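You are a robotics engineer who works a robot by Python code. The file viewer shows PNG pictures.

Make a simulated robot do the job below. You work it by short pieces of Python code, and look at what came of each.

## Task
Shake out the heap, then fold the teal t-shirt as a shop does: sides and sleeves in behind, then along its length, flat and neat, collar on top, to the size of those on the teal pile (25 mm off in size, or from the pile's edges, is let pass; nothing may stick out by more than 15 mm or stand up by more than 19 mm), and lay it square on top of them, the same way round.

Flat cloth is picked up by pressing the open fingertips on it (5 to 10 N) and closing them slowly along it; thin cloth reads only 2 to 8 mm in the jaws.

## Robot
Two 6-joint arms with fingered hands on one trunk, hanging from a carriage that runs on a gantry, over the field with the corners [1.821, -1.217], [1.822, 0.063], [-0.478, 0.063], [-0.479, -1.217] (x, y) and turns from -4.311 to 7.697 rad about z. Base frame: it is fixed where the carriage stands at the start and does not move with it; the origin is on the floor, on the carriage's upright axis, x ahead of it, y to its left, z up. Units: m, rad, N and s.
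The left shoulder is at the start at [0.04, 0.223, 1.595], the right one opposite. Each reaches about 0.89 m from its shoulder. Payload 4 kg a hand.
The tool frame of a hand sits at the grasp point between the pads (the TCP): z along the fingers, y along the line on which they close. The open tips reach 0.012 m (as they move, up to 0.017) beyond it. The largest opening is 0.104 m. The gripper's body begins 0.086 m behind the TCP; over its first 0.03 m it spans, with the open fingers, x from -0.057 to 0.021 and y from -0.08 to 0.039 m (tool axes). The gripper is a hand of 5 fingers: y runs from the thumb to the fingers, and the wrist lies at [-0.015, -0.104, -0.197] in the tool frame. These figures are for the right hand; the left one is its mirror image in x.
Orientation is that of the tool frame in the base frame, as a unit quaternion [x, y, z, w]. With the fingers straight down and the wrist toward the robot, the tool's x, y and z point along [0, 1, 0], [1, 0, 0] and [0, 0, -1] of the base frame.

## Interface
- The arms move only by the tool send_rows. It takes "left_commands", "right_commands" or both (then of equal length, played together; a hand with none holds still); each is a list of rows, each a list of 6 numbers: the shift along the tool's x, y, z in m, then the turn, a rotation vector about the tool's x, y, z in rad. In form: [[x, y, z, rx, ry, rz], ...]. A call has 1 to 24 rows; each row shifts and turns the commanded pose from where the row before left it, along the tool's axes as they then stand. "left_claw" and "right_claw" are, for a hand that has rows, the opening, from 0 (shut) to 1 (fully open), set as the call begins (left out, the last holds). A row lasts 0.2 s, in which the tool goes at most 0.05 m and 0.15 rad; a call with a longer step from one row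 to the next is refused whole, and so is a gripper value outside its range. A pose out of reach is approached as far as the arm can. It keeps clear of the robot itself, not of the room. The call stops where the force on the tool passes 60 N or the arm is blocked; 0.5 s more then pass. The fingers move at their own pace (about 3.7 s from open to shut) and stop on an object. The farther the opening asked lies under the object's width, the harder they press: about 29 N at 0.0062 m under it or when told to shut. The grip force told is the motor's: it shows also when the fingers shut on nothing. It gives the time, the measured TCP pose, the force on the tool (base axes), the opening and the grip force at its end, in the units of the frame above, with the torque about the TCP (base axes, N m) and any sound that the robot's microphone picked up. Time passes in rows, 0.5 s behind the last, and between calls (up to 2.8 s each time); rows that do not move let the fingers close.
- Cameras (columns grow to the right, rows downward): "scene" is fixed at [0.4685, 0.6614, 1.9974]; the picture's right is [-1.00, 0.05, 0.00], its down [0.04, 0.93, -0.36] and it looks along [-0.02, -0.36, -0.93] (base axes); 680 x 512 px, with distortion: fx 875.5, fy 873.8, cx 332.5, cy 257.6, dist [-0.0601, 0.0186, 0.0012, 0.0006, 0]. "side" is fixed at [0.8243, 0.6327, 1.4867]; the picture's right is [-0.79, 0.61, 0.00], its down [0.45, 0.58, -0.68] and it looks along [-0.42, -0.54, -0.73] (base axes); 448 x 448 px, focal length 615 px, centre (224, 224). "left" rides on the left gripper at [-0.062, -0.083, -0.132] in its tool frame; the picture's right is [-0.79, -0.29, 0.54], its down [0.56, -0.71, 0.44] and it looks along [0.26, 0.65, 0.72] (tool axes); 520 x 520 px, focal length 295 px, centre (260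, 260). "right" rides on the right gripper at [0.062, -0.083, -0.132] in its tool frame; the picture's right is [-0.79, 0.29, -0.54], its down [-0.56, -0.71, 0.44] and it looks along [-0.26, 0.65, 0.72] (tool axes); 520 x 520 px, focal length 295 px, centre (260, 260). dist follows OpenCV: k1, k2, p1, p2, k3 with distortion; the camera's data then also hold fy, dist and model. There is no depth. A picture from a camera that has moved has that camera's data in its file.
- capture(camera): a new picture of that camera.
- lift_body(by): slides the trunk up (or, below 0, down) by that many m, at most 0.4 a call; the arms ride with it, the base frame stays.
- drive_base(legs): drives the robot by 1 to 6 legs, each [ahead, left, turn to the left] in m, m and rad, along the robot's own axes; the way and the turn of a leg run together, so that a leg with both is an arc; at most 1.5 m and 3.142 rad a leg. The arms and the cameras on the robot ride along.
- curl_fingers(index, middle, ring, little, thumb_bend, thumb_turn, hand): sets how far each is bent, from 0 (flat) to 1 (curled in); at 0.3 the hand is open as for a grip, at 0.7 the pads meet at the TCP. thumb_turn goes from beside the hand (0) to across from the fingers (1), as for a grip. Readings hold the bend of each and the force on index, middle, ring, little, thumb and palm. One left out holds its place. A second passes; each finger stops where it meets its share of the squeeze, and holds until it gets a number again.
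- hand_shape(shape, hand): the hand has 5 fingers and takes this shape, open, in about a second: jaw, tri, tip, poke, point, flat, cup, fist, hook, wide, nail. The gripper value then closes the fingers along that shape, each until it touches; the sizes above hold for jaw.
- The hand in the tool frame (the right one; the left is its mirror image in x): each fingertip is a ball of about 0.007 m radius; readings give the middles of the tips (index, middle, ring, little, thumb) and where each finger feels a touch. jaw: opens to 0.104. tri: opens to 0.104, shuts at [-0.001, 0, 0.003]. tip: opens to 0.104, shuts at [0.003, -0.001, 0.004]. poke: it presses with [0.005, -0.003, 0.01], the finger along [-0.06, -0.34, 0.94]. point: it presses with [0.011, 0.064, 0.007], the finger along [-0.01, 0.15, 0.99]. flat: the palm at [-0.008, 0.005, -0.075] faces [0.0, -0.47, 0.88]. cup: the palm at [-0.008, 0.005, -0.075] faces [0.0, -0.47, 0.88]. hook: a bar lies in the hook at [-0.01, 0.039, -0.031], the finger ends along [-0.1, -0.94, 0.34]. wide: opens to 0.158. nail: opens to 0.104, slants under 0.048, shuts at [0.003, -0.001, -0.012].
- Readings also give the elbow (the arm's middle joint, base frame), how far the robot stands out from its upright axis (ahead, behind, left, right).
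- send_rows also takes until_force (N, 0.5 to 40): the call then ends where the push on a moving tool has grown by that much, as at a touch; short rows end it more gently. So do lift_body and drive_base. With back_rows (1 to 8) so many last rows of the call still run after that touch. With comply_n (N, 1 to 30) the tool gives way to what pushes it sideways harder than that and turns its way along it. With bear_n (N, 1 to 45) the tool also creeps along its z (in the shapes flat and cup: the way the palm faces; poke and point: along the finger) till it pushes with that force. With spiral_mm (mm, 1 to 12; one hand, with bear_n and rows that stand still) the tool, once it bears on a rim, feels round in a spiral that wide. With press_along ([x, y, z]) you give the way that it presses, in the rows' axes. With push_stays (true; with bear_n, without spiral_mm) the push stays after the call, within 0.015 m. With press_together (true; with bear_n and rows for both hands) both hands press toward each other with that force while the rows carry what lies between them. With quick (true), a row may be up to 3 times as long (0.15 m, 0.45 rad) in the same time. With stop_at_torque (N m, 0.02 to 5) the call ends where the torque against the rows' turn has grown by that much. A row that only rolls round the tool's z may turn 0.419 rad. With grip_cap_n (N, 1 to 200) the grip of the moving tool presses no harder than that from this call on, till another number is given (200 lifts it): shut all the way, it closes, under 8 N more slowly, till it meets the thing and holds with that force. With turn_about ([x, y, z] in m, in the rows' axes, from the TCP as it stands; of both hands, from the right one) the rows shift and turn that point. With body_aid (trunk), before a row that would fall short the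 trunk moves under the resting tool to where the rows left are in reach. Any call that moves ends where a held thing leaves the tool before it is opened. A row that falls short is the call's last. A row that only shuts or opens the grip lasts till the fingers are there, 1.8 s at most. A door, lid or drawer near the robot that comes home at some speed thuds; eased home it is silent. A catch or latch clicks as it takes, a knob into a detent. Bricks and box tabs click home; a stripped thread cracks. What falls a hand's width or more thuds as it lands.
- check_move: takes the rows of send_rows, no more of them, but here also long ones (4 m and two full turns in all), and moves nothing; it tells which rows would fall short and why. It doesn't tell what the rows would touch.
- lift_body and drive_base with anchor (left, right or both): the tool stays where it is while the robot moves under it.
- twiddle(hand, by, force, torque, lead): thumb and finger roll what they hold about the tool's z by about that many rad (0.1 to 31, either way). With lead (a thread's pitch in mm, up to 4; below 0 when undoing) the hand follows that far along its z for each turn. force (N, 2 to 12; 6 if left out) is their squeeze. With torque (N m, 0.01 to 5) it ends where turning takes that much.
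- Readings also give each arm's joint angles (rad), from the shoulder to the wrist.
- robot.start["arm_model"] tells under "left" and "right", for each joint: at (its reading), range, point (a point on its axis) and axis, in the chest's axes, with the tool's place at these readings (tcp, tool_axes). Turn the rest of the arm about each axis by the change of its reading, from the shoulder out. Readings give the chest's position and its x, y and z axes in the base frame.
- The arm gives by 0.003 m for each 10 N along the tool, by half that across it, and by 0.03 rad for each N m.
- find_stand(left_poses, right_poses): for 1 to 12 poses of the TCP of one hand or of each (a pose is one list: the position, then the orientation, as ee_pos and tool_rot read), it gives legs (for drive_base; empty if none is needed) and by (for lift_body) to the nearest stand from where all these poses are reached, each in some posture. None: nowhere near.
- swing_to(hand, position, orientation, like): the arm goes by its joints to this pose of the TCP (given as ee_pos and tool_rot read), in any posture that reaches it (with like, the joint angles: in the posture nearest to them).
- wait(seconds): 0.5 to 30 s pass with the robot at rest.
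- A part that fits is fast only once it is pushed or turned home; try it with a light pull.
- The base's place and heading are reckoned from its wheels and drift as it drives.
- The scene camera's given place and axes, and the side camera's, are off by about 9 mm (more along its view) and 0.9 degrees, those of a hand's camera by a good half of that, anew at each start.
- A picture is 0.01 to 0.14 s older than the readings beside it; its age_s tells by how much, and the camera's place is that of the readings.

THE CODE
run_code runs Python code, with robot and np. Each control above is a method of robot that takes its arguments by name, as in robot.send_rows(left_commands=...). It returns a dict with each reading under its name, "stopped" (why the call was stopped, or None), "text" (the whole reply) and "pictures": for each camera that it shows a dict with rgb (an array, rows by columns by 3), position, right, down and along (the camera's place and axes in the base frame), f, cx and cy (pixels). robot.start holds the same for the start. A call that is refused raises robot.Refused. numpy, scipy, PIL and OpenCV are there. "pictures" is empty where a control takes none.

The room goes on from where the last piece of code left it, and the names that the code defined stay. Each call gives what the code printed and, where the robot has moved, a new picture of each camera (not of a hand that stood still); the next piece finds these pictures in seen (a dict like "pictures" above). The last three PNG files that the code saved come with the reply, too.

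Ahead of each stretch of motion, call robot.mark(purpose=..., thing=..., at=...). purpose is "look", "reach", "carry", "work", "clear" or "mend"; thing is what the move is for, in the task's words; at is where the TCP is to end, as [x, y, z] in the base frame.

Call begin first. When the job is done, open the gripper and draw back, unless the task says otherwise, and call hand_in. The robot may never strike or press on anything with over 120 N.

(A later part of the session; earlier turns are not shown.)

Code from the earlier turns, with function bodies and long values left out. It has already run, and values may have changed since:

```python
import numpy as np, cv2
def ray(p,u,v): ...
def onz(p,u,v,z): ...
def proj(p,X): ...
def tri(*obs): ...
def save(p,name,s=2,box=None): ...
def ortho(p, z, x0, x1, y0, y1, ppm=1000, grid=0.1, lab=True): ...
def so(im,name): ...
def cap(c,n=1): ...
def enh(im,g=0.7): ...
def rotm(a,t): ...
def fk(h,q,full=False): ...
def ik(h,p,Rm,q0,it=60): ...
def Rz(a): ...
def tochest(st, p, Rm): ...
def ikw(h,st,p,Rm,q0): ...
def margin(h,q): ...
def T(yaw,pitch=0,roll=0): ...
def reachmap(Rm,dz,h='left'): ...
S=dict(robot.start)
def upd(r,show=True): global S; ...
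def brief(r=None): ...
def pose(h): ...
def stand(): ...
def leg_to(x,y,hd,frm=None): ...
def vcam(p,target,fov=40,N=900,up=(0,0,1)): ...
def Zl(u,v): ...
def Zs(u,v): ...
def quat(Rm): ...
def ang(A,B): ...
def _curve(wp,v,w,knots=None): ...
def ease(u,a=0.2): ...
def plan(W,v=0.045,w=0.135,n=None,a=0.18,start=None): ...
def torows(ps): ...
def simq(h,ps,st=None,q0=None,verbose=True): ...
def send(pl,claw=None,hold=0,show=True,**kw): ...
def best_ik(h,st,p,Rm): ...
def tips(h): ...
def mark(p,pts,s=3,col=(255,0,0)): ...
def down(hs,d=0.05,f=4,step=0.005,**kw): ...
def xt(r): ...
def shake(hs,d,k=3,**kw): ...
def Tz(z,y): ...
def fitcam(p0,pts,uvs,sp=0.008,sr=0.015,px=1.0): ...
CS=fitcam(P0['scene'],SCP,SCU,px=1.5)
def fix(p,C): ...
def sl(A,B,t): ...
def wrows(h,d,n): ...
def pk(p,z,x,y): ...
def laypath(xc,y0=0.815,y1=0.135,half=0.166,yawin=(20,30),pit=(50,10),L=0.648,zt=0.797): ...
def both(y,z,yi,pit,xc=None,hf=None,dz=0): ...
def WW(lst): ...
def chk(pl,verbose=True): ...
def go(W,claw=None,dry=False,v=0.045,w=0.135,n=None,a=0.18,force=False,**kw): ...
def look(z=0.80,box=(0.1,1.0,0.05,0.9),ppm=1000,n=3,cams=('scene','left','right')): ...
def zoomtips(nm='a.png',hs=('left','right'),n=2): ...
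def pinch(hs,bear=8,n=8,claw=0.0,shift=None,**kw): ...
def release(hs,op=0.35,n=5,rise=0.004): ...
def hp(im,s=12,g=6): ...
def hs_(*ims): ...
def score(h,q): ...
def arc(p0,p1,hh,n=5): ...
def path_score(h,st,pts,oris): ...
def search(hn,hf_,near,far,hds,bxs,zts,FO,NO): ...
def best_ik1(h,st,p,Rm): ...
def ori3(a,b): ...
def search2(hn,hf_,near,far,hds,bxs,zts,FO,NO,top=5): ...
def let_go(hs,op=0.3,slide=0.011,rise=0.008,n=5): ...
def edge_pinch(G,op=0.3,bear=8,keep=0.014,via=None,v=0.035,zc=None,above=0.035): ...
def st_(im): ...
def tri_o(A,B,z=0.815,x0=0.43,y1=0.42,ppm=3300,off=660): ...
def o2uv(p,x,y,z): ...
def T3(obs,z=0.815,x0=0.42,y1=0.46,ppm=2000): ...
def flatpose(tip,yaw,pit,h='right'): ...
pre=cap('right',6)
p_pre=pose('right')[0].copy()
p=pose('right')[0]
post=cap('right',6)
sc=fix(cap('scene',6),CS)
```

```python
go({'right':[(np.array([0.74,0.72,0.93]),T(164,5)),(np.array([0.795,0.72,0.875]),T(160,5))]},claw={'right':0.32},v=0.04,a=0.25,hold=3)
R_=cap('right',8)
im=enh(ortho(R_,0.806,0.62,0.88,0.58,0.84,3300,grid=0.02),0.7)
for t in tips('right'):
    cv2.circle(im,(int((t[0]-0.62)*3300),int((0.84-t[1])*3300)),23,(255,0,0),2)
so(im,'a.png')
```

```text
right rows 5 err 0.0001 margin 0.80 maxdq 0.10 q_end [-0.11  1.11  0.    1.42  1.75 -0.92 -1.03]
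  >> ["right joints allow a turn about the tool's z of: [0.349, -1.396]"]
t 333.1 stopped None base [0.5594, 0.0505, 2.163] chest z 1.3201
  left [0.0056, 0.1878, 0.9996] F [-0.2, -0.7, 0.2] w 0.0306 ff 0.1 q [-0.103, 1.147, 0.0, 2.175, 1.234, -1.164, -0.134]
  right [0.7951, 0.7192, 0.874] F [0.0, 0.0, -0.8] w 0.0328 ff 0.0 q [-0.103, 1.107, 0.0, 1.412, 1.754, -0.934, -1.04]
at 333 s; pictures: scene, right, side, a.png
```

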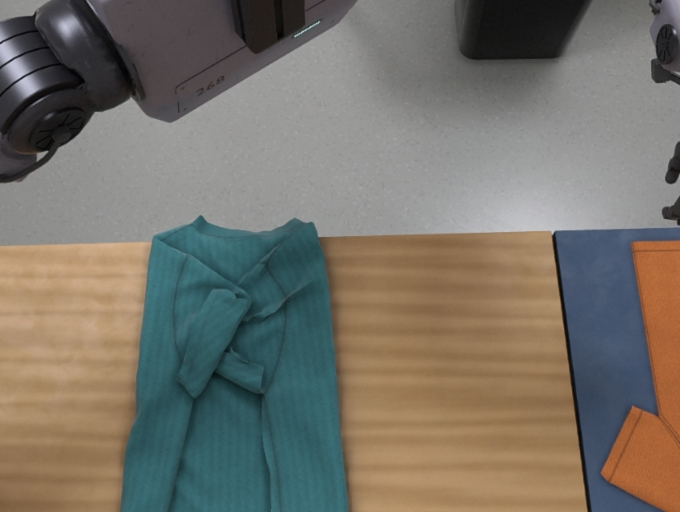

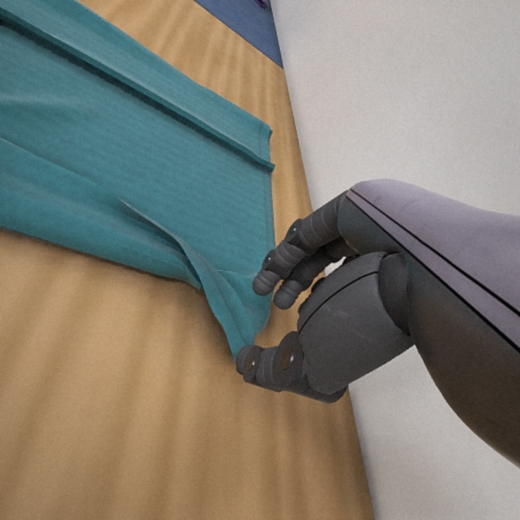

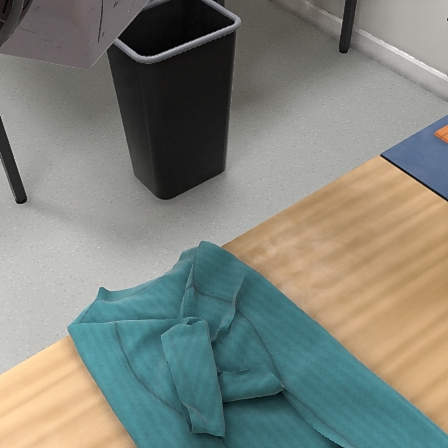

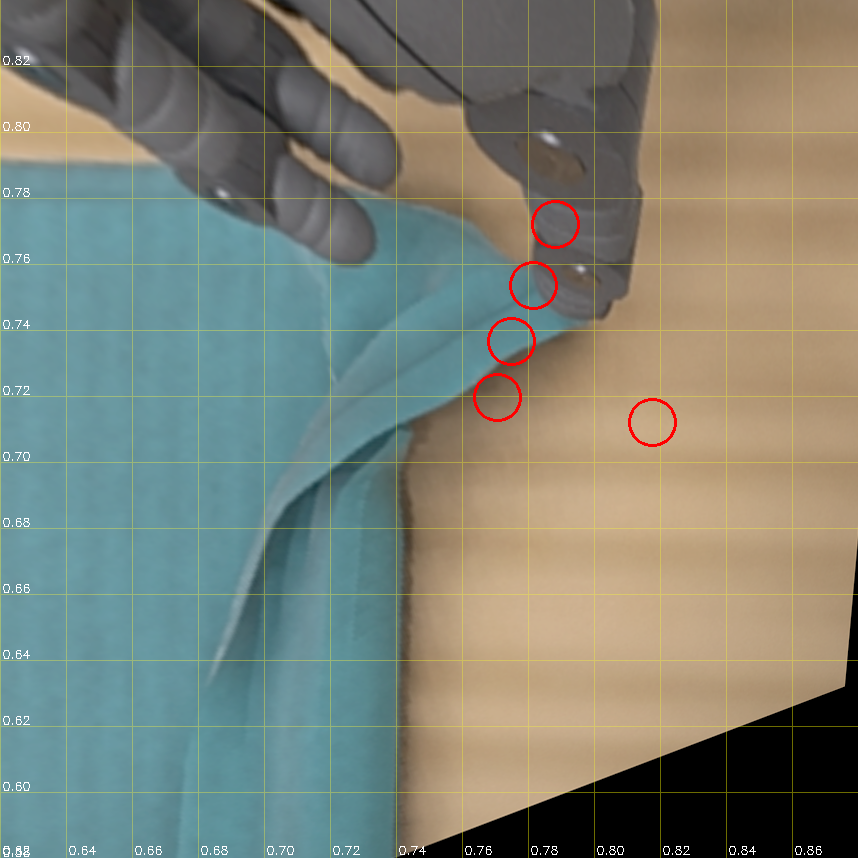

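```python
st=stand();q0=np.array(S['right_joint angles'])
for yaw in (160,150,145,140,135,130):
    q=q0.copy();o=[]
    for z in (0.86,0.84,0.813):
        q,e=ikw('right',st,np.array([0.778,0.738,z]),T(yaw,5),q);o.append((round(float(e),4),round(float(score('right',q)),2)))
    print(yaw,o,q.round(2))
for yaw,pit in ((177,-30),(172,-28),(167,-28)):
    q=q0.copy();o=[]
    for u in np.linspace(0,1,6):
        p=np.array([0.778,0.738,0.82])*(1-u)+np.array([0.60,0.768,0.826])*u+[0,0,0.06*np.sin(np.pi*u)]
        q,e=ikw('right',st,p,T(145+(yaw-145)*u,5+(pit-5)*u),q);o.append((round(float(e),4),round(float(score('right',q)),2)))
    print(yaw,pit,o)
c=cv2.resize(R_['rgb'][220:390,150:320],None,fx=6,fy=6,interpolation=cv2.INTER_CUBIC);so(enh(c,0.7),'a.png')
```

```text
160 [(0.0002, 0.97), (0.0, 0.9), (0.0001, 0.8)] [ 0.13  0.86  0.    1.15  1.54 -1.06 -1.18]
150 [(0.0001, 1.08), (0.0, 1.03), (0.0, 0.94)] [ 0.02  0.88  0.    1.29  1.47 -0.88 -0.93]
145 [(0.0, 1.02), (0.0, 1.07), (0.0, 0.99)] [-0.03  0.89  0.    1.34  1.41 -0.81 -0.79]
140 [(0.0001, 0.98), (0.0, 1.03), (0.0, 1.03)] [-0.07  0.88  0.    1.39  1.31 -0.74 -0.63]
135 [(0.0, 0.94), (0.0, 0.99), (0.0, 1.02)] [-0.1   0.87  0.    1.44  1.2  -0.69 -0.47]
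130 [(0.0001, 0.91), (0.0, 0.96), (0.0, 1.0)] [-0.13  0.85  0.    1.47  1.07 -0.66 -0.3 ]
177 -30 [(0.0, 1.02), (0.0, 0.92), (0.0, 0.64), (0.0, 0.46), (0.0, 0.43), (0.0001, 0.28)]
172 -28 [(0.0, 1.02), (0.0, 0.94), (0.0, 0.67), (0.0, 0.49), (0.0, 0.45), (0.0001, 0.33)]
167 -28 [(0.0, 1.02), (0.0, 0.95), (0.0, 0.68), (0.0, 0.5), (0.0, 0.47), (0.0001, 0.33)]
at 333 s; pictures: a.png
```

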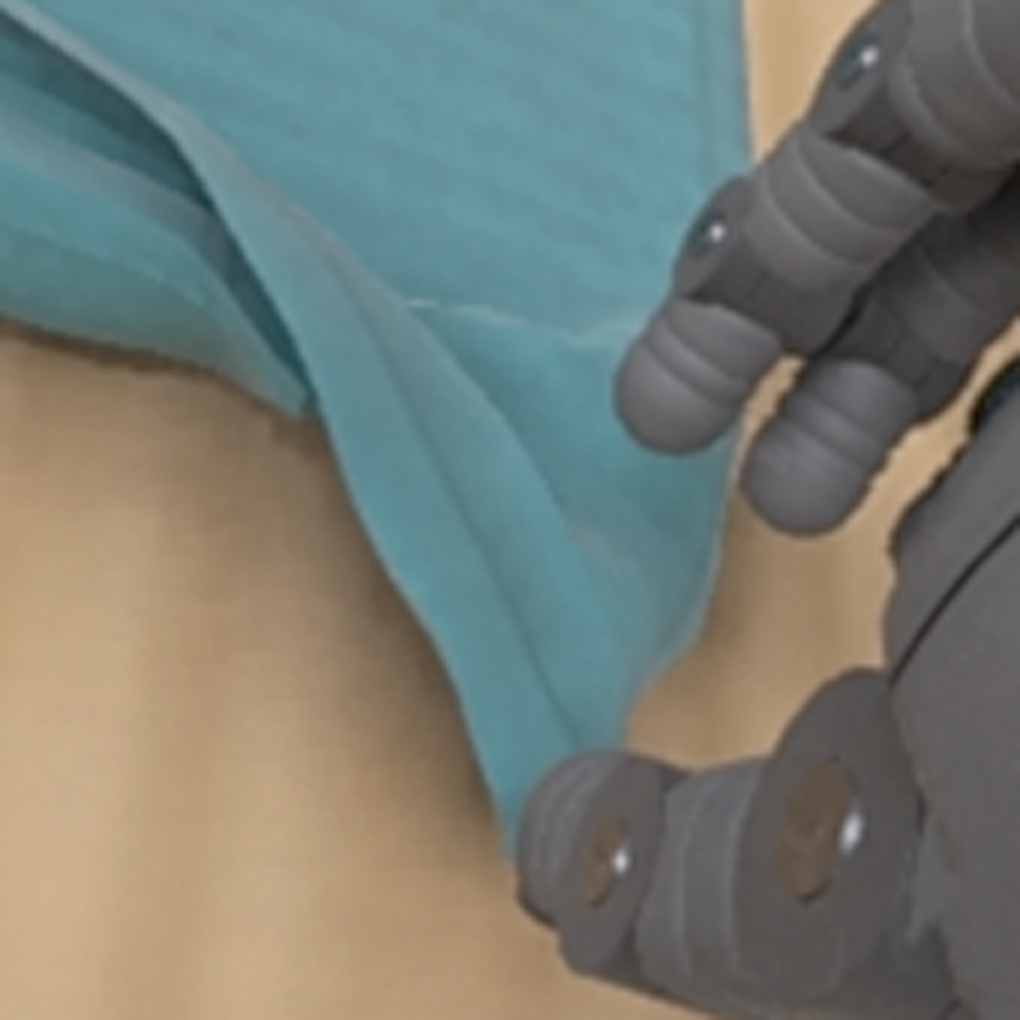

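```python
Rm=T(130,5)
ok=edge_pinch({'right':((0.777,0.728),Rm)},op=0.32,bear=7,keep=0.010,above=0.03,v=0.03)
print(ok)
zoomtips('a.png',('right',))
```

```text
right rows 7 err 0.0001 margin 0.91 maxdq 0.24 q_end [-0.18  0.87  0.    1.52  1.04 -0.64 -0.24]
t 335.6 stopped None base [0.5594, 0.0505, 2.163] chest z 1.3203
  left [0.0058, 0.1881, 0.9995] F [-0.5, -0.5, 0.4] w 0.0306 ff 0.1 q [-0.103, 1.147, 0.0, 2.175, 1.234, -1.164, -0.134]
  right [0.7768, 0.7294, 0.8146] F [0.1, -2.0, 5.4] w 0.0338 ff 0.0 q [-0.175, 0.866, 0.0, 1.515, 1.038, -0.635, -0.241]
right ff [0.0, 0.1, 0.0, 0.1, 6.0, 0.0] tip y (i,m,t) [ 0.0231  0.0245 -0.0249] z [0.8135 0.8128 0.8098]
t 337.9 stopped None base [0.5594, 0.0505, 2.163] chest z 1.3201
  left [0.0059, 0.1884, 0.9994] F [-0.4, -0.6, 0.6] w 0.0306 ff 0.1 q [-0.103, 1.147, 0.0, 2.175, 1.234, -1.164, -0.134]
  right [0.7707, 0.7377, 0.8147] F [0.9, -0.3, 5.1] w 0.0 ff 28.4 q [-0.131, 0.84, 0.0, 1.489, 1.028, -0.661, -0.265]
right ff [0.1, 0.0, 0.0, 0.1, 0.0, 0.0] tip y (i,m,t) [ 0.0031  0.0035 -0.0115] z [0.8104 0.8102 0.809 ]
True
at 338 s; pictures: scene, right, side, a.png
```

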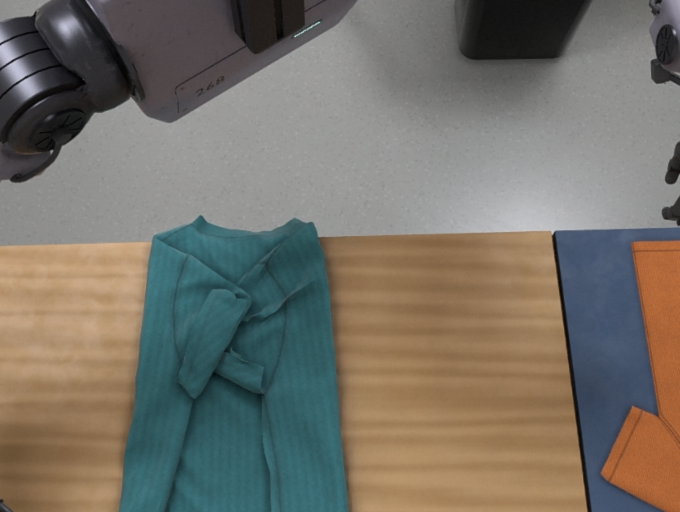

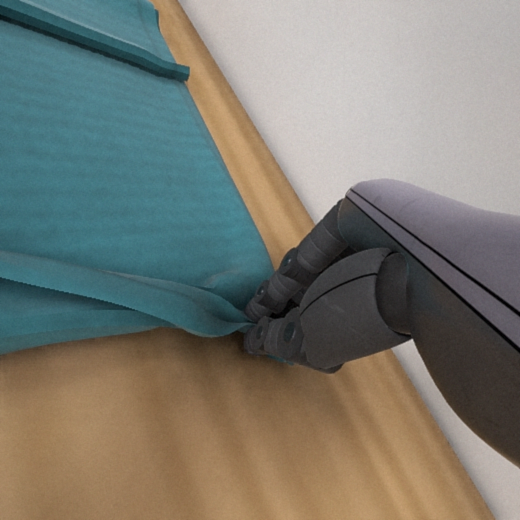

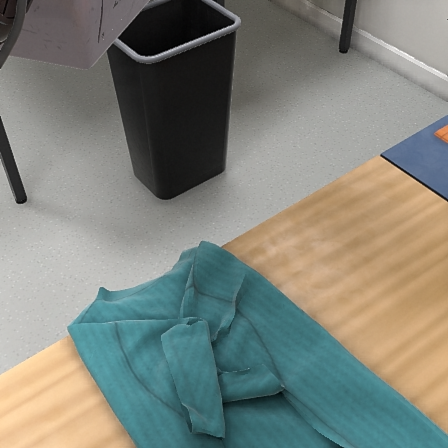

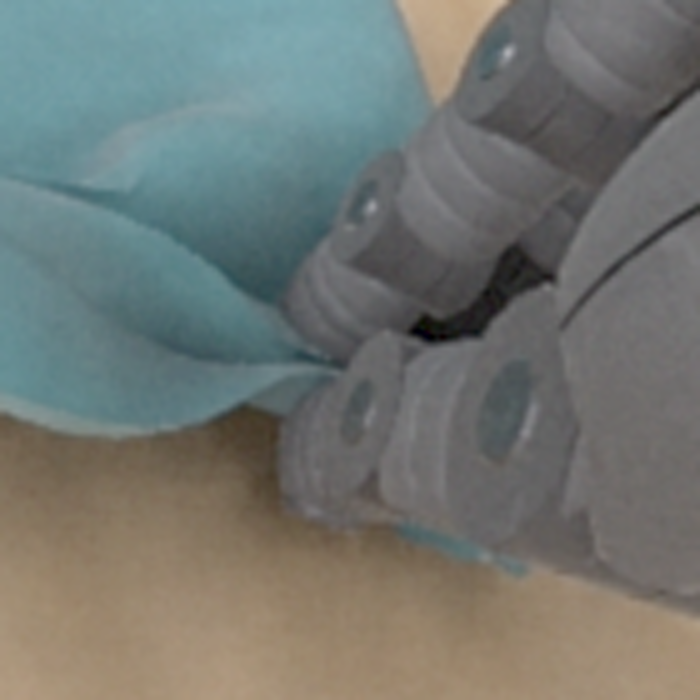

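```python
robot.mark(purpose='work',thing='fold the right side of the teal t-shirt in',at=[0.62,0.765,0.826])
W={'right':[(np.array([0.760,0.746,0.858]),T(140,1)),(np.array([0.712,0.758,0.886]),T(155,-9)),(np.array([0.657,0.765,0.868]),T(168,-20)),(np.array([0.628,0.766,0.834]),T(175,-28))]}
go(W,v=0.025,a=0.2)
f=np.array(S['right_fingertips']);print(f[[0,1,4],1],S['right_finger forces'])
sc=fix(cap('scene',5),CS);R_=cap('right',5)
so(np.hstack([enh(ortho(sc,0.81,0.38,0.82,0.08,0.86,1300,grid=0.05),0.7),enh(ortho(R_,0.81,0.38,0.82,0.08,0.86,1300,grid=0.05),0.7)]),'a.png')
```

```text
right rows 10 err 0.0001 margin 0.44 maxdq 0.22 q_end [ 0.73  0.31  0.    0.82  0.37 -1.5  -1.11]
  >> ["right joints allow a turn about the tool's z of: [2.269, -0.175]"]
t 340.5 stopped None base [0.5594, 0.0505, 2.163] chest z 1.3201
  left [0.0055, 0.1878, 0.9996] F [-0.4, -0.1, 0.1] w 0.0306 ff 0.1 q [-0.103, 1.147, 0.0, 2.175, 1.234, -1.164, -0.134]
  right [0.6276, 0.7644, 0.8298] F [0.6, -0.7, -0.1] w 0.0 ff 29.2 q [0.735, 0.311, 0.0, 0.791, 0.37, -1.489, -1.115]
[ 0.0025  0.0035 -0.0103] [0.0, 0.0, 0.1, 0.1, 0.0, 0.0]
at 341 s; pictures: scene, right, side, a.png
```

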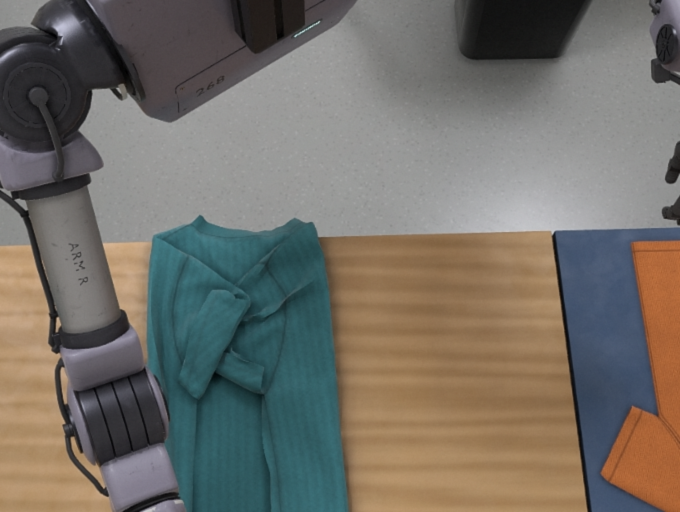

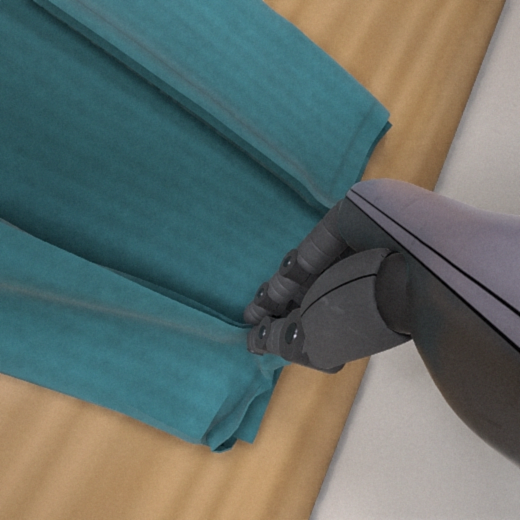

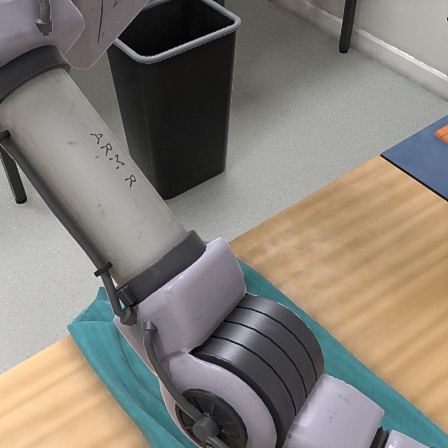

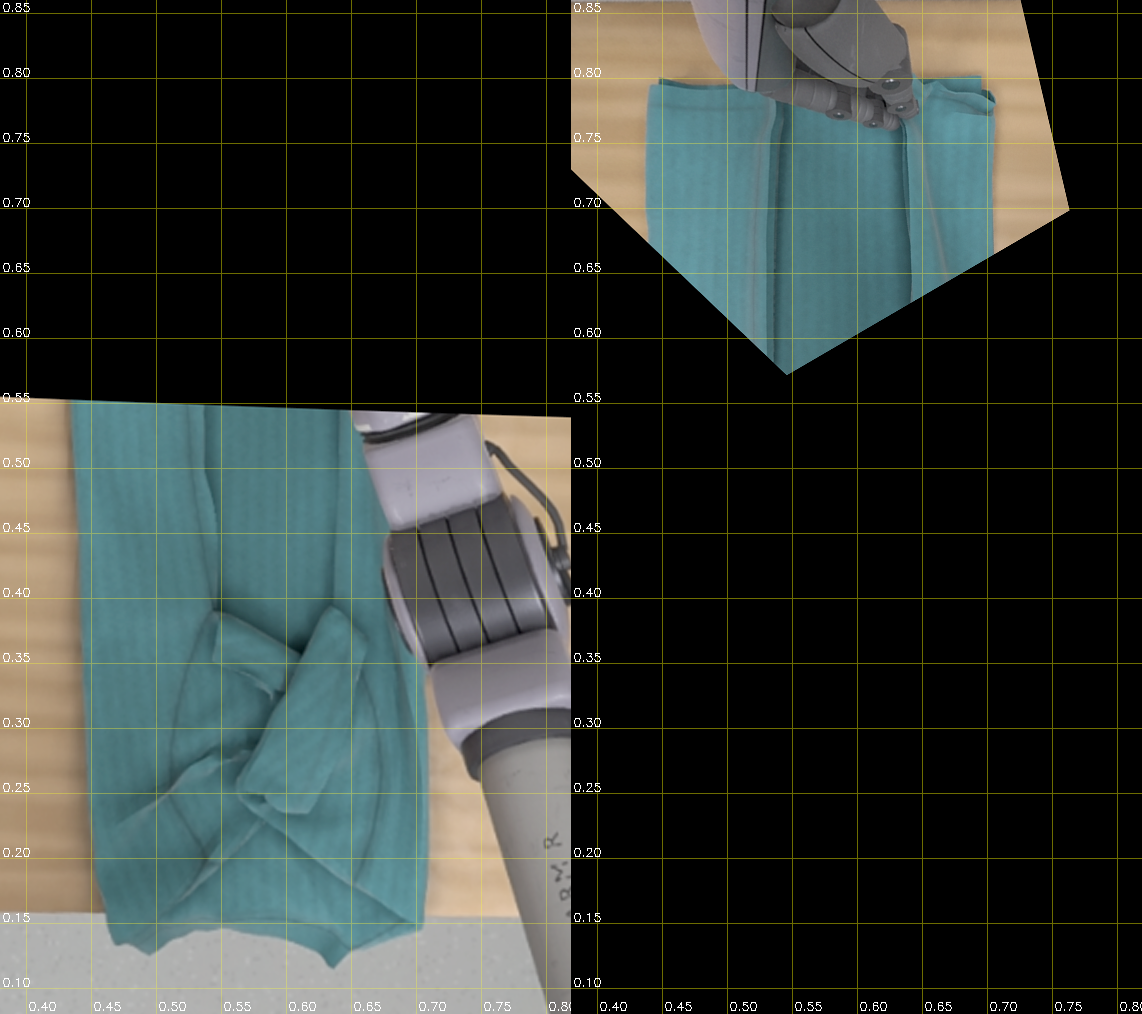

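```python
p,Rm=pose('right')
upd(robot.send_rows(right_commands=wrows('right',np.array([0.626,0.762,0.824])-p,1)),False)
robot.mark(purpose='clear',thing='right hem corner of the teal t-shirt',at=[0.70,0.64,1.0])
upd(robot.send_rows(right_commands=wrows('right',np.array([-0.008,0,0.003]),3)+wrows('right',np.array([-0.024,0,0.004]),3),right_claw=0.3),False)
p,Rm=pose('right')
go({'right':[(p+[-0.010,-0.002,0.035],Rm),(np.array([0.63,0.70,0.93]),T(170,-16)),(np.array([0.73,0.60,1.0]),T(165,-3))]},v=0.04,a=0.25)
sc=fix(cap('scene',5),CS);R_=cap('right',5)
so(np.hstack([enh(ortho(sc,0.812,0.38,0.82,0.08,0.86,1300,grid=0.05),0.7),enh(ortho(R_,0.812,0.38,0.82,0.08,0.86,1300,grid=0.05),0.7)]),'a.png')
```

```text
right rows 11 err 0.0670 margin 0.26 maxdq 0.43 q_end [-0.18  1.26  0.    2.1   1.45 -1.07 -0.31]
CHECK: right hand would fall short: row 9, 10, 11 (row 9: the arm can't take that pose from this posture; short by 0.025 m and 0.035 rad; the last pose is in reach with the trunk moved by 0.1 m; with body_aid the robot looks for a place from which the rows are in reach)
right fingertips at the last pose, as now bent (base frame): [[0.706, 0.598, 0.995], [0.71, 0.616, 0.995], [0.714, 0.633, 0.999], [0.718, 0.653, 1.011], [0.753, 0.594, 0.999]]
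Traceback (most recent call last):
  File "code130", line 6, in <module>
    go({'right':[(p+[-0.010,-0.002,0.035],Rm),(np.array([0.63,0.70,0.93]),T(170,-16)),(np.array([0.73,0.60,1.0]),T(165,-3))]},v=0.04,a=0.25)
    ~~^^^^^^^^^^^^^^^^^^^^^^^^^^^^^^^^^^^^^^^^^^^^^^^^^^^^^^^^^^^^^^^^^^^^^^^^^^^^^^^^^^^^^^^^^^^^^^^^^^^^^^^^^^^^^^^^^^^^^^^^^^^^^^^^^^^^^^
  File "code49", line 14, in go
    if bad and not force: raise RuntimeError('out of reach')
                          ^^^^^^^^^^^^^^^^^^^^^^^^^^^^^^^^^^
RuntimeError: out of reach
at 343 s; pictures: scene, right, side
```

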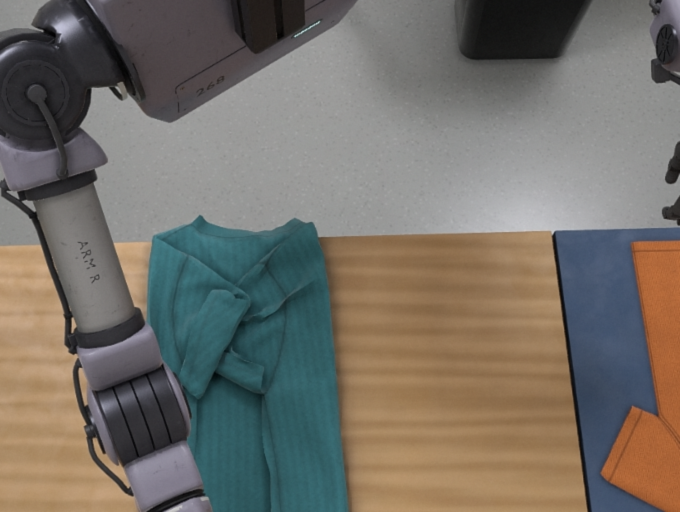

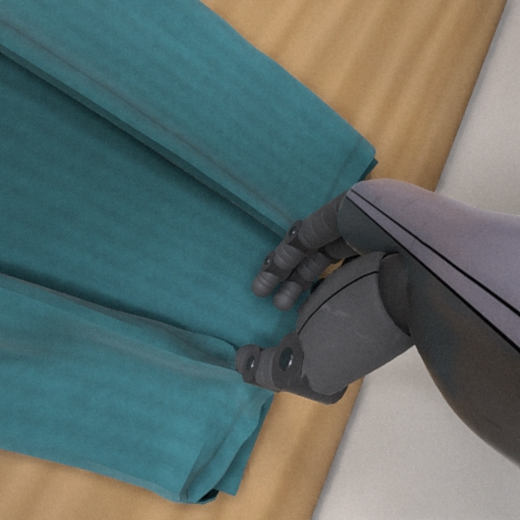

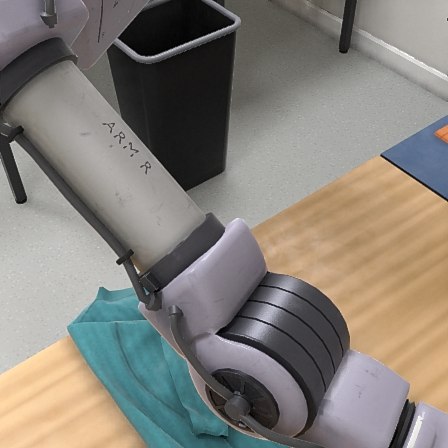

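```python
res=[]
for cz in (1.20,1.24,1.28,1.32):
  for yaw in (25,35,45,55):
    for pit in (5,10):
        stt=(0.572,0.055,np.pi/2,cz)
        s,q=path_score('left',stt,[np.array([0.448,0.765,0.86]),np.array([0.448,0.765,0.813]),np.array([0.455,0.772,0.812])],[T(yaw,pit)]*3)
        res.append((s,cz,yaw,pit))
res.sort(reverse=True)
for r in res[:14]:print(np.round(r,2))
print('carry: fwd,z ->best score over pitch (yaw 45), by trunk')
for cz in (1.24,1.32,1.40):
  print('cz',cz)
  for z in (1.08,1.0,0.92,0.835):
    row=[]
    for fw in (0.3,0.36,0.42,0.48,0.54,0.6,0.66,0.72):
        b=[]
        for pit in (8,25,45):
            s,q=path_score('left',(0.572,0.0,np.pi/2,cz),[np.array([0.455,fw,z])],[T(45,pit)])
            b.append('%4.1f'%s if s>-0.4 else '  - ')
        row.append('/'.join(b))
    print(z,' | '.join(row))
```

```text
[ 0.27  1.2  35.   10.  ]
[ 0.25  1.2  35.    5.  ]
[ 0.24  1.24 45.   10.  ]
[ 0.24  1.2  45.   10.  ]
[ 0.22  1.24 45.    5.  ]
[ 0.22  1.2  45.    5.  ]
[ 0.21  1.28 55.   10.  ]
[ 0.2   1.24 55.   10.  ]
[ 0.2   1.28 55.    5.  ]
[ 0.19  1.2  55.   10.  ]
[ 0.19  1.24 55.    5.  ]
[ 0.19  1.28 45.   10.  ]
[ 0.18  1.2  55.    5.  ]
[ 0.16  1.24 35.   10.  ]
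carry: fwd,z ->best score over pitch (yaw 45), by trunk
cz 1.24
1.08   - /  - /  -  |   - /  - /  -  |   - /  - /  -  |   - / 0.0/ 0.0 |   - / 0.1/ 0.2 |  0.1/ 0.3/ 0.2 |  0.2/ 0.3/ 0.2 |  0.2/ 0.3/ 0.4
1.0   - /  - /  -  |   - /  - /  -  |   - /  - /  -  |   - / 0.0/ 0.1 | -0.1/ 0.1/ 0.2 |  0.1/ 0.1/ 0.2 |  0.2/ 0.3/ 0.2 |  0.2/ 0.3/ 0.4
0.92   - /  - /  -  |   - /  - /  -  | -0.2/ 0.0/ 0.1 | -0.1/ 0.0/ 0.3 | -0.1/ 0.1/ 0.2 | -0.0/ 0.1/ 0.2 |  0.2/ 0.1/ 0.2 |  0.2/ 0.3/ 0.4
0.835   - / 0.0/ 0.1 | -0.2/ 0.0/ 0.2 | -0.2/ 0.1/ 0.3 | -0.1/ 0.1/ 0.3 | -0.0/ 0.1/ 0.2 | -0.0/ 0.1/ 0.2 |  0.2/ 0.1/ 0.2 |  0.2/ 0.3/ 0.4
cz 1.32
1.08   - /  - /  -  |   - /  - /  -  |   - /  - /  -  |   - / 0.0/ 0.1 | -0.1/ 0.1/ 0.2 |  0.1/ 0.1/ 0.2 |  0.2/ 0.3/ 0.2 |  0.2/ 0.3/ 0.4
1.0   - /  - /  -  |   - /  - /  -  | -0.2/ 0.0/ 0.1 | -0.1/ 0.0/ 0.3 | -0.1/ 0.1/ 0.2 | -0.0/ 0.1/ 0.2 |  0.2/ 0.1/ 0.2 |  0.2/ 0.3/ 0.4
0.92   - /  - / 0.1 | -0.2/ 0.0/ 0.2 | -0.2/ 0.1/ 0.3 | -0.1/ 0.1/ 0.3 | -0.0/ 0.1/ 0.2 | -0.0/ 0.1/ 0.2 |  0.2/ 0.1/ 0.2 |  0.2/ 0.3/ 0.4
0.835 -0.2/ 0.1/ 0.4 | -0.1/ 0.1/ 0.3 | -0.1/ 0.1/ 0.3 | -0.0/ 0.1/ 0.3 | -0.0/ 0.1/ 0.3 |  0.0/ 0.1/ 0.2 |  0.2/ 0.1/ 0.2 |   - / 0.1/  - 
cz 1.4
1.08   - /  - /  -  |   - /  - /  -  | -0.2/ 0.0/ 0.1 | -0.1/ 0.0/ 0.3 | -0.1/ 0.1/ 0.2 | -0.0/ 0.1/ 0.2 |  0.2/ 0.1/ 0.2 |  0.2/ 0.3/ 0.4
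1.0   - /  - / 0.1 | -0.2/ 0.0/ 0.2 | -0.2/ 0.1/ 0.3 | -0.1/ 0.1/ 0.3 | -0.0/ 0.1/ 0.2 | -0.0/ 0.1/ 0.2 |  0.2/ 0.1/ 0.2 |  0.2/ 0.3/ 0.4
0.92 -0.2/ 0.1/ 0.4 | -0.1/ 0.1/ 0.3 | -0.1/ 0.1/ 0.3 | -0.0/ 0.1/ 0.3 | -0.0/ 0.1/ 0.3 |  0.0/ 0.1/ 0.2 |  0.2/ 0.1/ 0.2 |   - / 0.2/  - 
0.835 -0.1/ 0.1/ 0.4 | -0.1/ 0.1/ 0.3 | -0.0/ 0.1/ 0.3 |  0.0/ 0.1/ 0.3 |  0.0/ 0.1/ 0.3 |  0.0/ 0.1/ 0.3 |  0.1/ 0.2/  -  |   - /  - /  -
at 343 s; pictures: none, as the robot has not moved
```

```python
p,Rm=pose('right')
go({'right':[(p+[-0.008,-0.002,0.035],Rm),(np.array([0.585,0.745,0.94]),T(170,-12)),(np.array([0.57,0.73,1.03]),T(166,5))]},v=0.04,a=0.25,show=False)
Rs1=cap('right',5)
robot.mark(purpose='reach',thing='hem corners of the teal t-shirt',at=[0.445,0.763,0.813])
upd(robot.drive_base(legs=[leg_to(0.572,0.054,np.radians(90))]),False)
upd(robot.lift_body(by=1.245-S['chest position'][2]))
sc=fix(cap('scene',5),CS);R_=cap('right',5);L_=cap('left',5)
so(np.hstack([enh(ortho(sc,0.812,0.38,0.82,0.08,0.86,1300,grid=0.05),0.7),enh(ortho(Rs1,0.812,0.38,0.82,0.08,0.86,1300,grid=0.05),0.7)]),'a.png')
so(np.hstack([enh(ortho(L_,0.812,0.38,0.82,0.08,0.86,1300,grid=0.05),0.7),enh(ortho(R_,0.812,0.38,0.82,0.08,0.86,1300,grid=0.05),0.7)]),'b.png')
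```

```text
right rows 7 err 0.0002 margin 0.32 maxdq 0.26 q_end [ 0.45  0.66  0.    1.73  1.11 -1.52 -0.51]
t 348.6 stopped None base [0.5774, 0.0562, 1.578] chest z 1.2457
  left [0.1872, 0.4777, 0.9249] F [-0.6, 0.1, 0.7] w 0.0306 ff 0.1 q [-0.105, 1.147, 0.0, 2.175, 1.234, -1.164, -0.134]
  right [0.9572, 0.6161, 0.9554] F [0.0, 0.1, -1.3] w 0.032 ff 0.1 q [0.452, 0.653, 0.0, 1.735, 1.103, -1.517, -0.506]
at 349 s; pictures: scene, right, left, side, a.png, b.png
```

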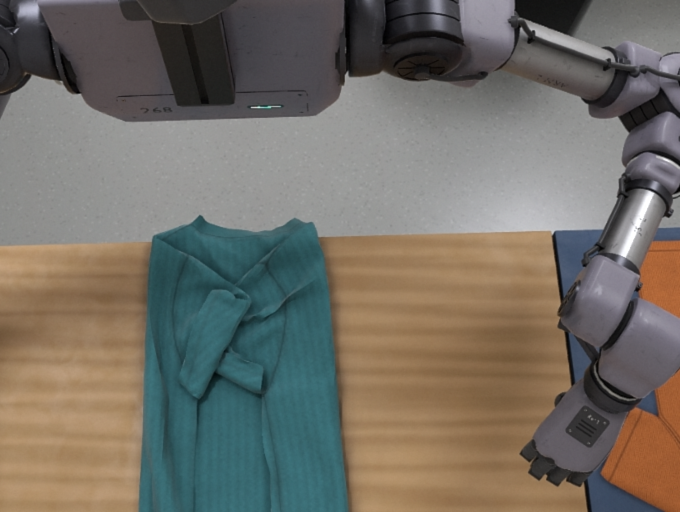

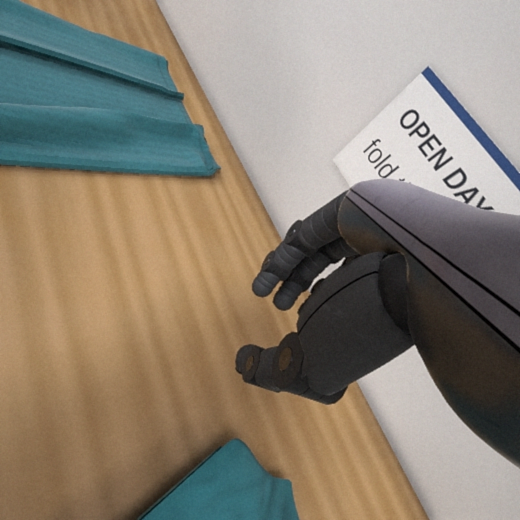

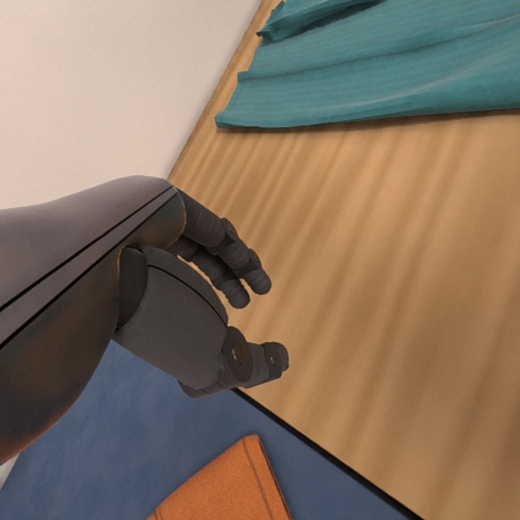

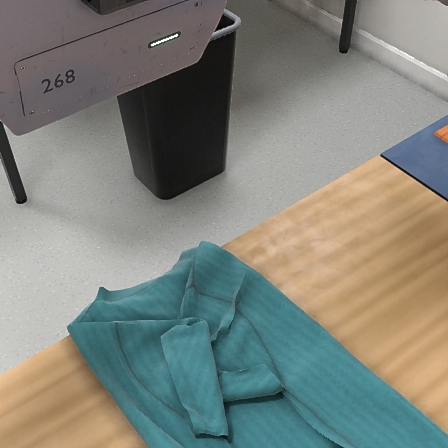

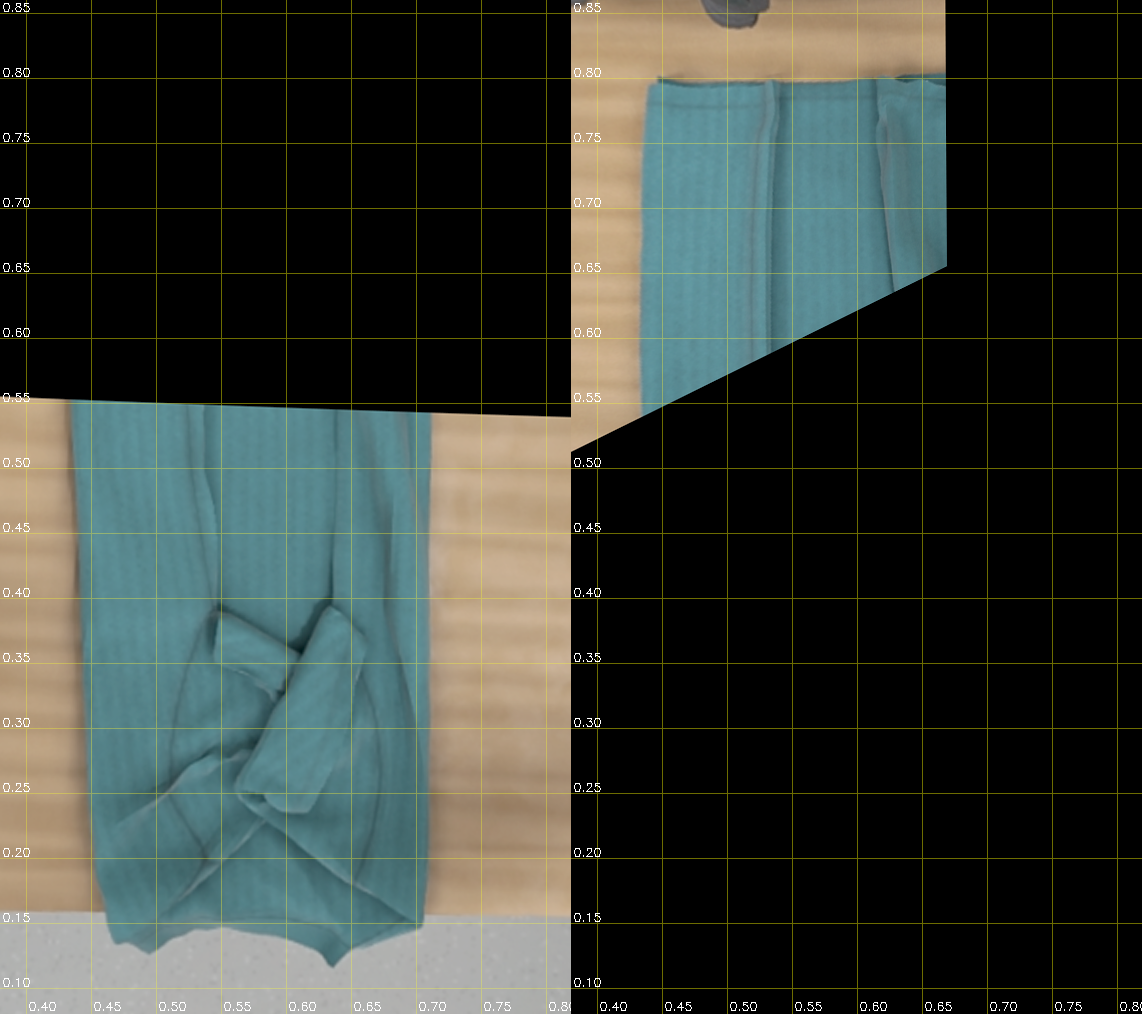

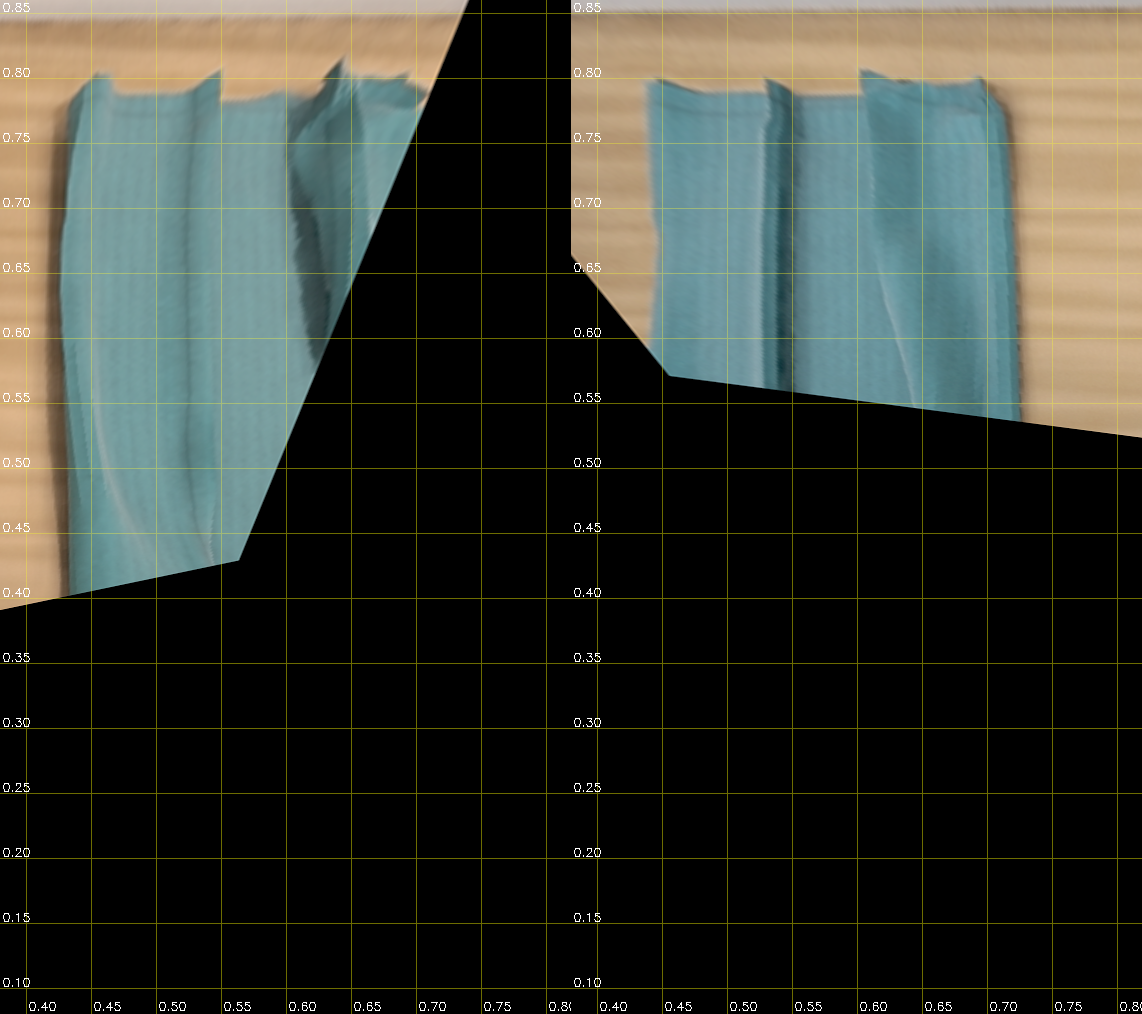

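```python
W={'left':[(np.array([0.36,0.68,0.91]),T(44,8)),(np.array([0.443,0.760,0.862]),T(41,10))],
   'right':[(np.array([0.80,0.715,0.925]),T(137,8)),(np.array([0.702,0.760,0.862]),T(139,10))]}
go(W,claw={'left':0.38,'right':0.38},v=0.045,a=0.25)
def tipview(h,box,z=0.808,ppm=3300,n=6):
    c=cap(h,n);im=enh(ortho(c,z,*box,ppm,grid=0.02),0.7)
    for t in tips(h):
        cv2.circle(im,(int((t[0]-box[0])*ppm),int((box[3]-t[1])*ppm)),int(0.007*ppm),(255,0,0),2)
    return im
so(np.hstack([tipview('left',(0.38,0.58,0.64,0.84)),tipview('right',(0.57,0.77,0.64,0.84))]),'a.png')
```

```text
left rows 11 err 0.0002 margin 0.34 maxdq 0.23 q_end [ 0.81 -0.06  0.    0.99  0.56 -1.24 -0.86]
right rows 11 err 0.0001 margin 0.35 maxdq 0.13 q_end [ 0.8  -0.05  0.    1.02  0.56 -1.24 -0.84]
  >> ["left joints allow a turn about the tool's z of: [0.349, -2.094]", "right joints allow a turn about the tool's z of: [2.269, -0.349]"]
t 351.3 stopped None base [0.5774, 0.0562, 1.578] chest z 1.2457
  left [0.4431, 0.7594, 0.862] F [-0.2, -0.1, 0.2] w 0.0373 ff 0.2 q [0.808, -0.058, 0.0, 0.998, 0.565, -1.244, -0.859]
  right [0.7014, 0.759, 0.8619] F [0.1, -0.3, -0.9] w 0.0394 ff 0.1 q [0.799, -0.059, 0.0, 1.014, 0.559, -1.244, -0.843]
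at 351 s; pictures: scene, right, left, side, a.png
```

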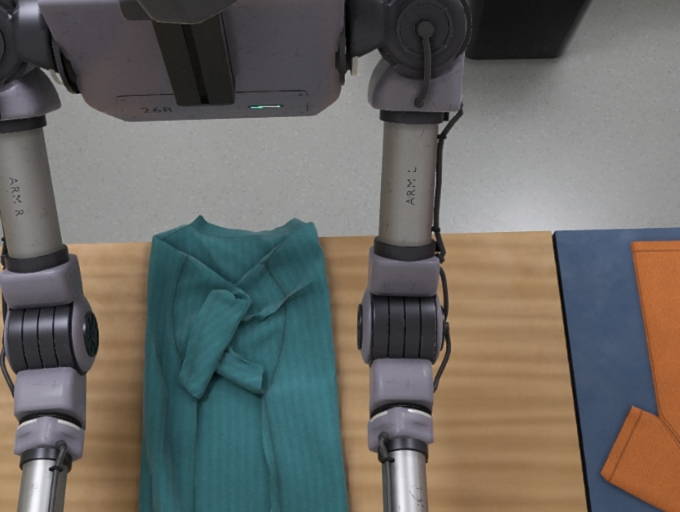

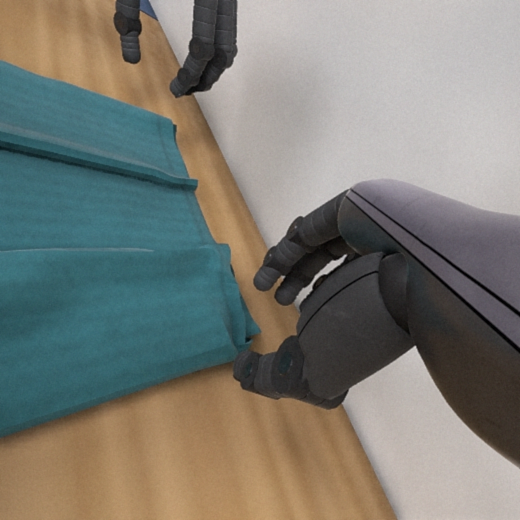

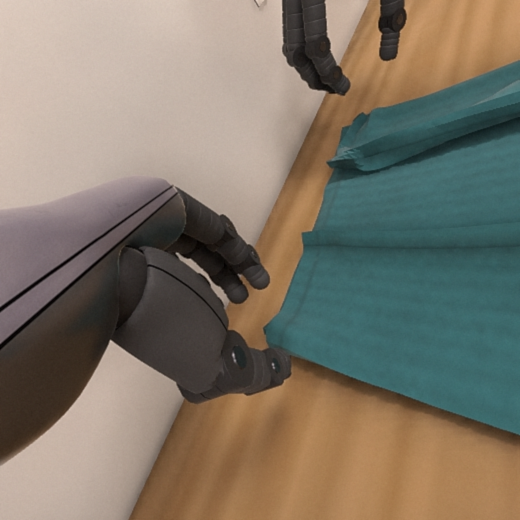

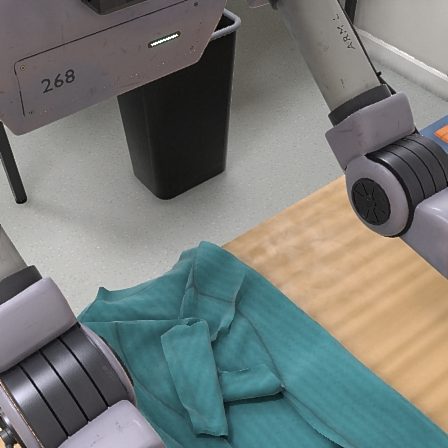

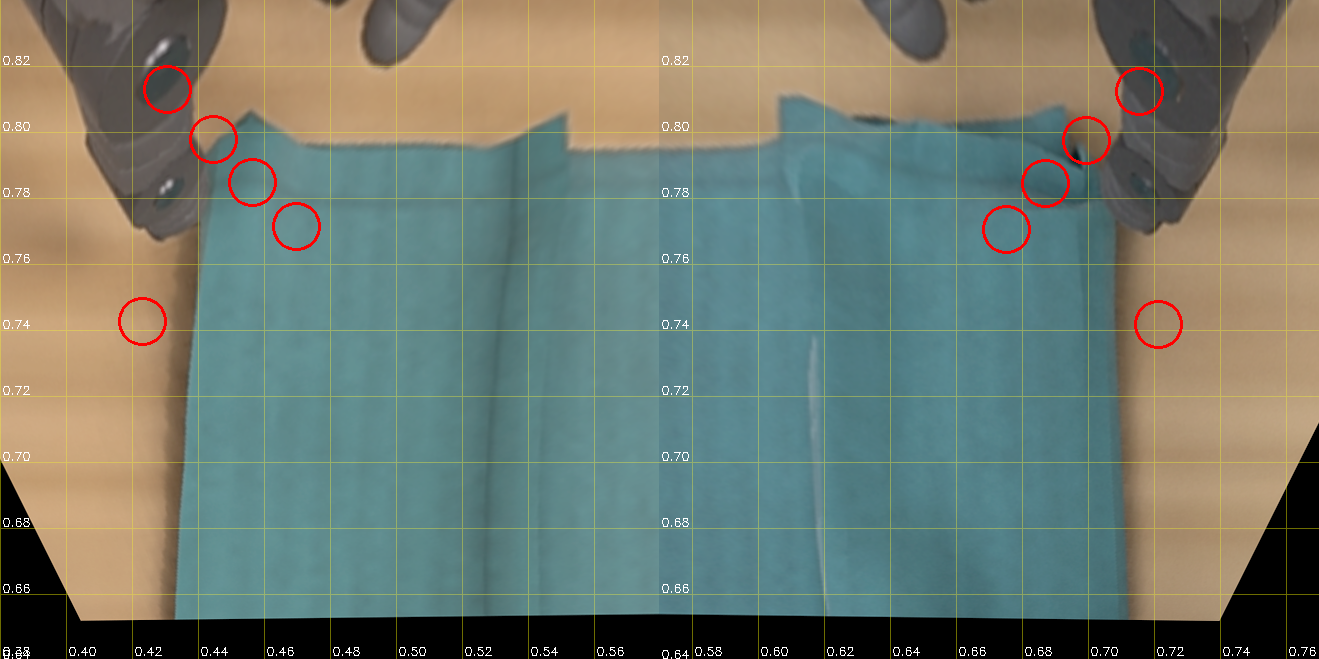

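```python
ok=edge_pinch({'left':((0.447,0.757),T(40,10)),'right':((0.699,0.757),T(140,10))},op=0.38,bear=7,keep=0.014,above=0,v=0.025)
print(ok)
zoomtips('a.png',('left','right'))
```

```text
left rows 2 err 0.0000 margin 0.34 maxdq 0.08 q_end [ 0.82 -0.06  0.    0.85  0.6  -1.14 -0.96]
right rows 2 err 0.0000 margin 0.35 maxdq 0.08 q_end [ 0.8  -0.05  0.    0.88  0.6  -1.14 -0.94]
t 353.2 stopped None base [0.5774, 0.0562, 1.578] chest z 1.2458
  left [0.4464, 0.7576, 0.8175] F [-0.7, -1.3, 4.6] w 0.0378 ff 0.2 q [0.808, -0.058, 0.0, 0.86, 0.599, -1.134, -0.946]
  right [0.7002, 0.7586, 0.8169] F [0.6, -2.2, 4.9] w 0.0398 ff 0.2 q [0.806, -0.054, 0.0, 0.86, 0.604, -1.133, -0.955]
left ff [0.0, 0.0, 0.0, 0.0, 4.0, 0.0] tip y (i,m,t) [ 0.0278  0.0265 -0.0271] z [0.8191 0.8179 0.8101]
right ff [0.1, 0.0, 0.1, 0.0, 6.2, 0.0] tip y (i,m,t) [ 0.0268  0.0272 -0.0276] z [0.817  0.8177 0.8097]
t 355.3 stopped None base [0.5774, 0.0562, 1.578] chest z 1.2456
  left [0.4581, 0.768, 0.8157] F [-1.1, -0.9, 5.2] w 0.0 ff 28.9 q [0.862, -0.075, 0.0, 0.75, 0.602, -1.077, -0.97]
  right [0.6889, 0.7688, 0.8146] F [1.1, -1.4, 6.6] w 0.0 ff 28.7 q [0.86, -0.07, 0.0, 0.752, 0.606, -1.077, -0.981]
left ff [0.0, 0.1, 0.0, 0.0, 0.0, 0.1] tip y (i,m,t) [ 0.005   0.0039 -0.0097] z [0.813  0.8129 0.8101]
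right ff [0.0, 0.0, 0.0, 0.0, 0.0, 0.0] tip y (i,m,t) [ 0.0051  0.003  -0.0059] z [0.8103 0.8118 0.8101]
True
at 356 s; pictures: scene, right, left, side, a.png
```

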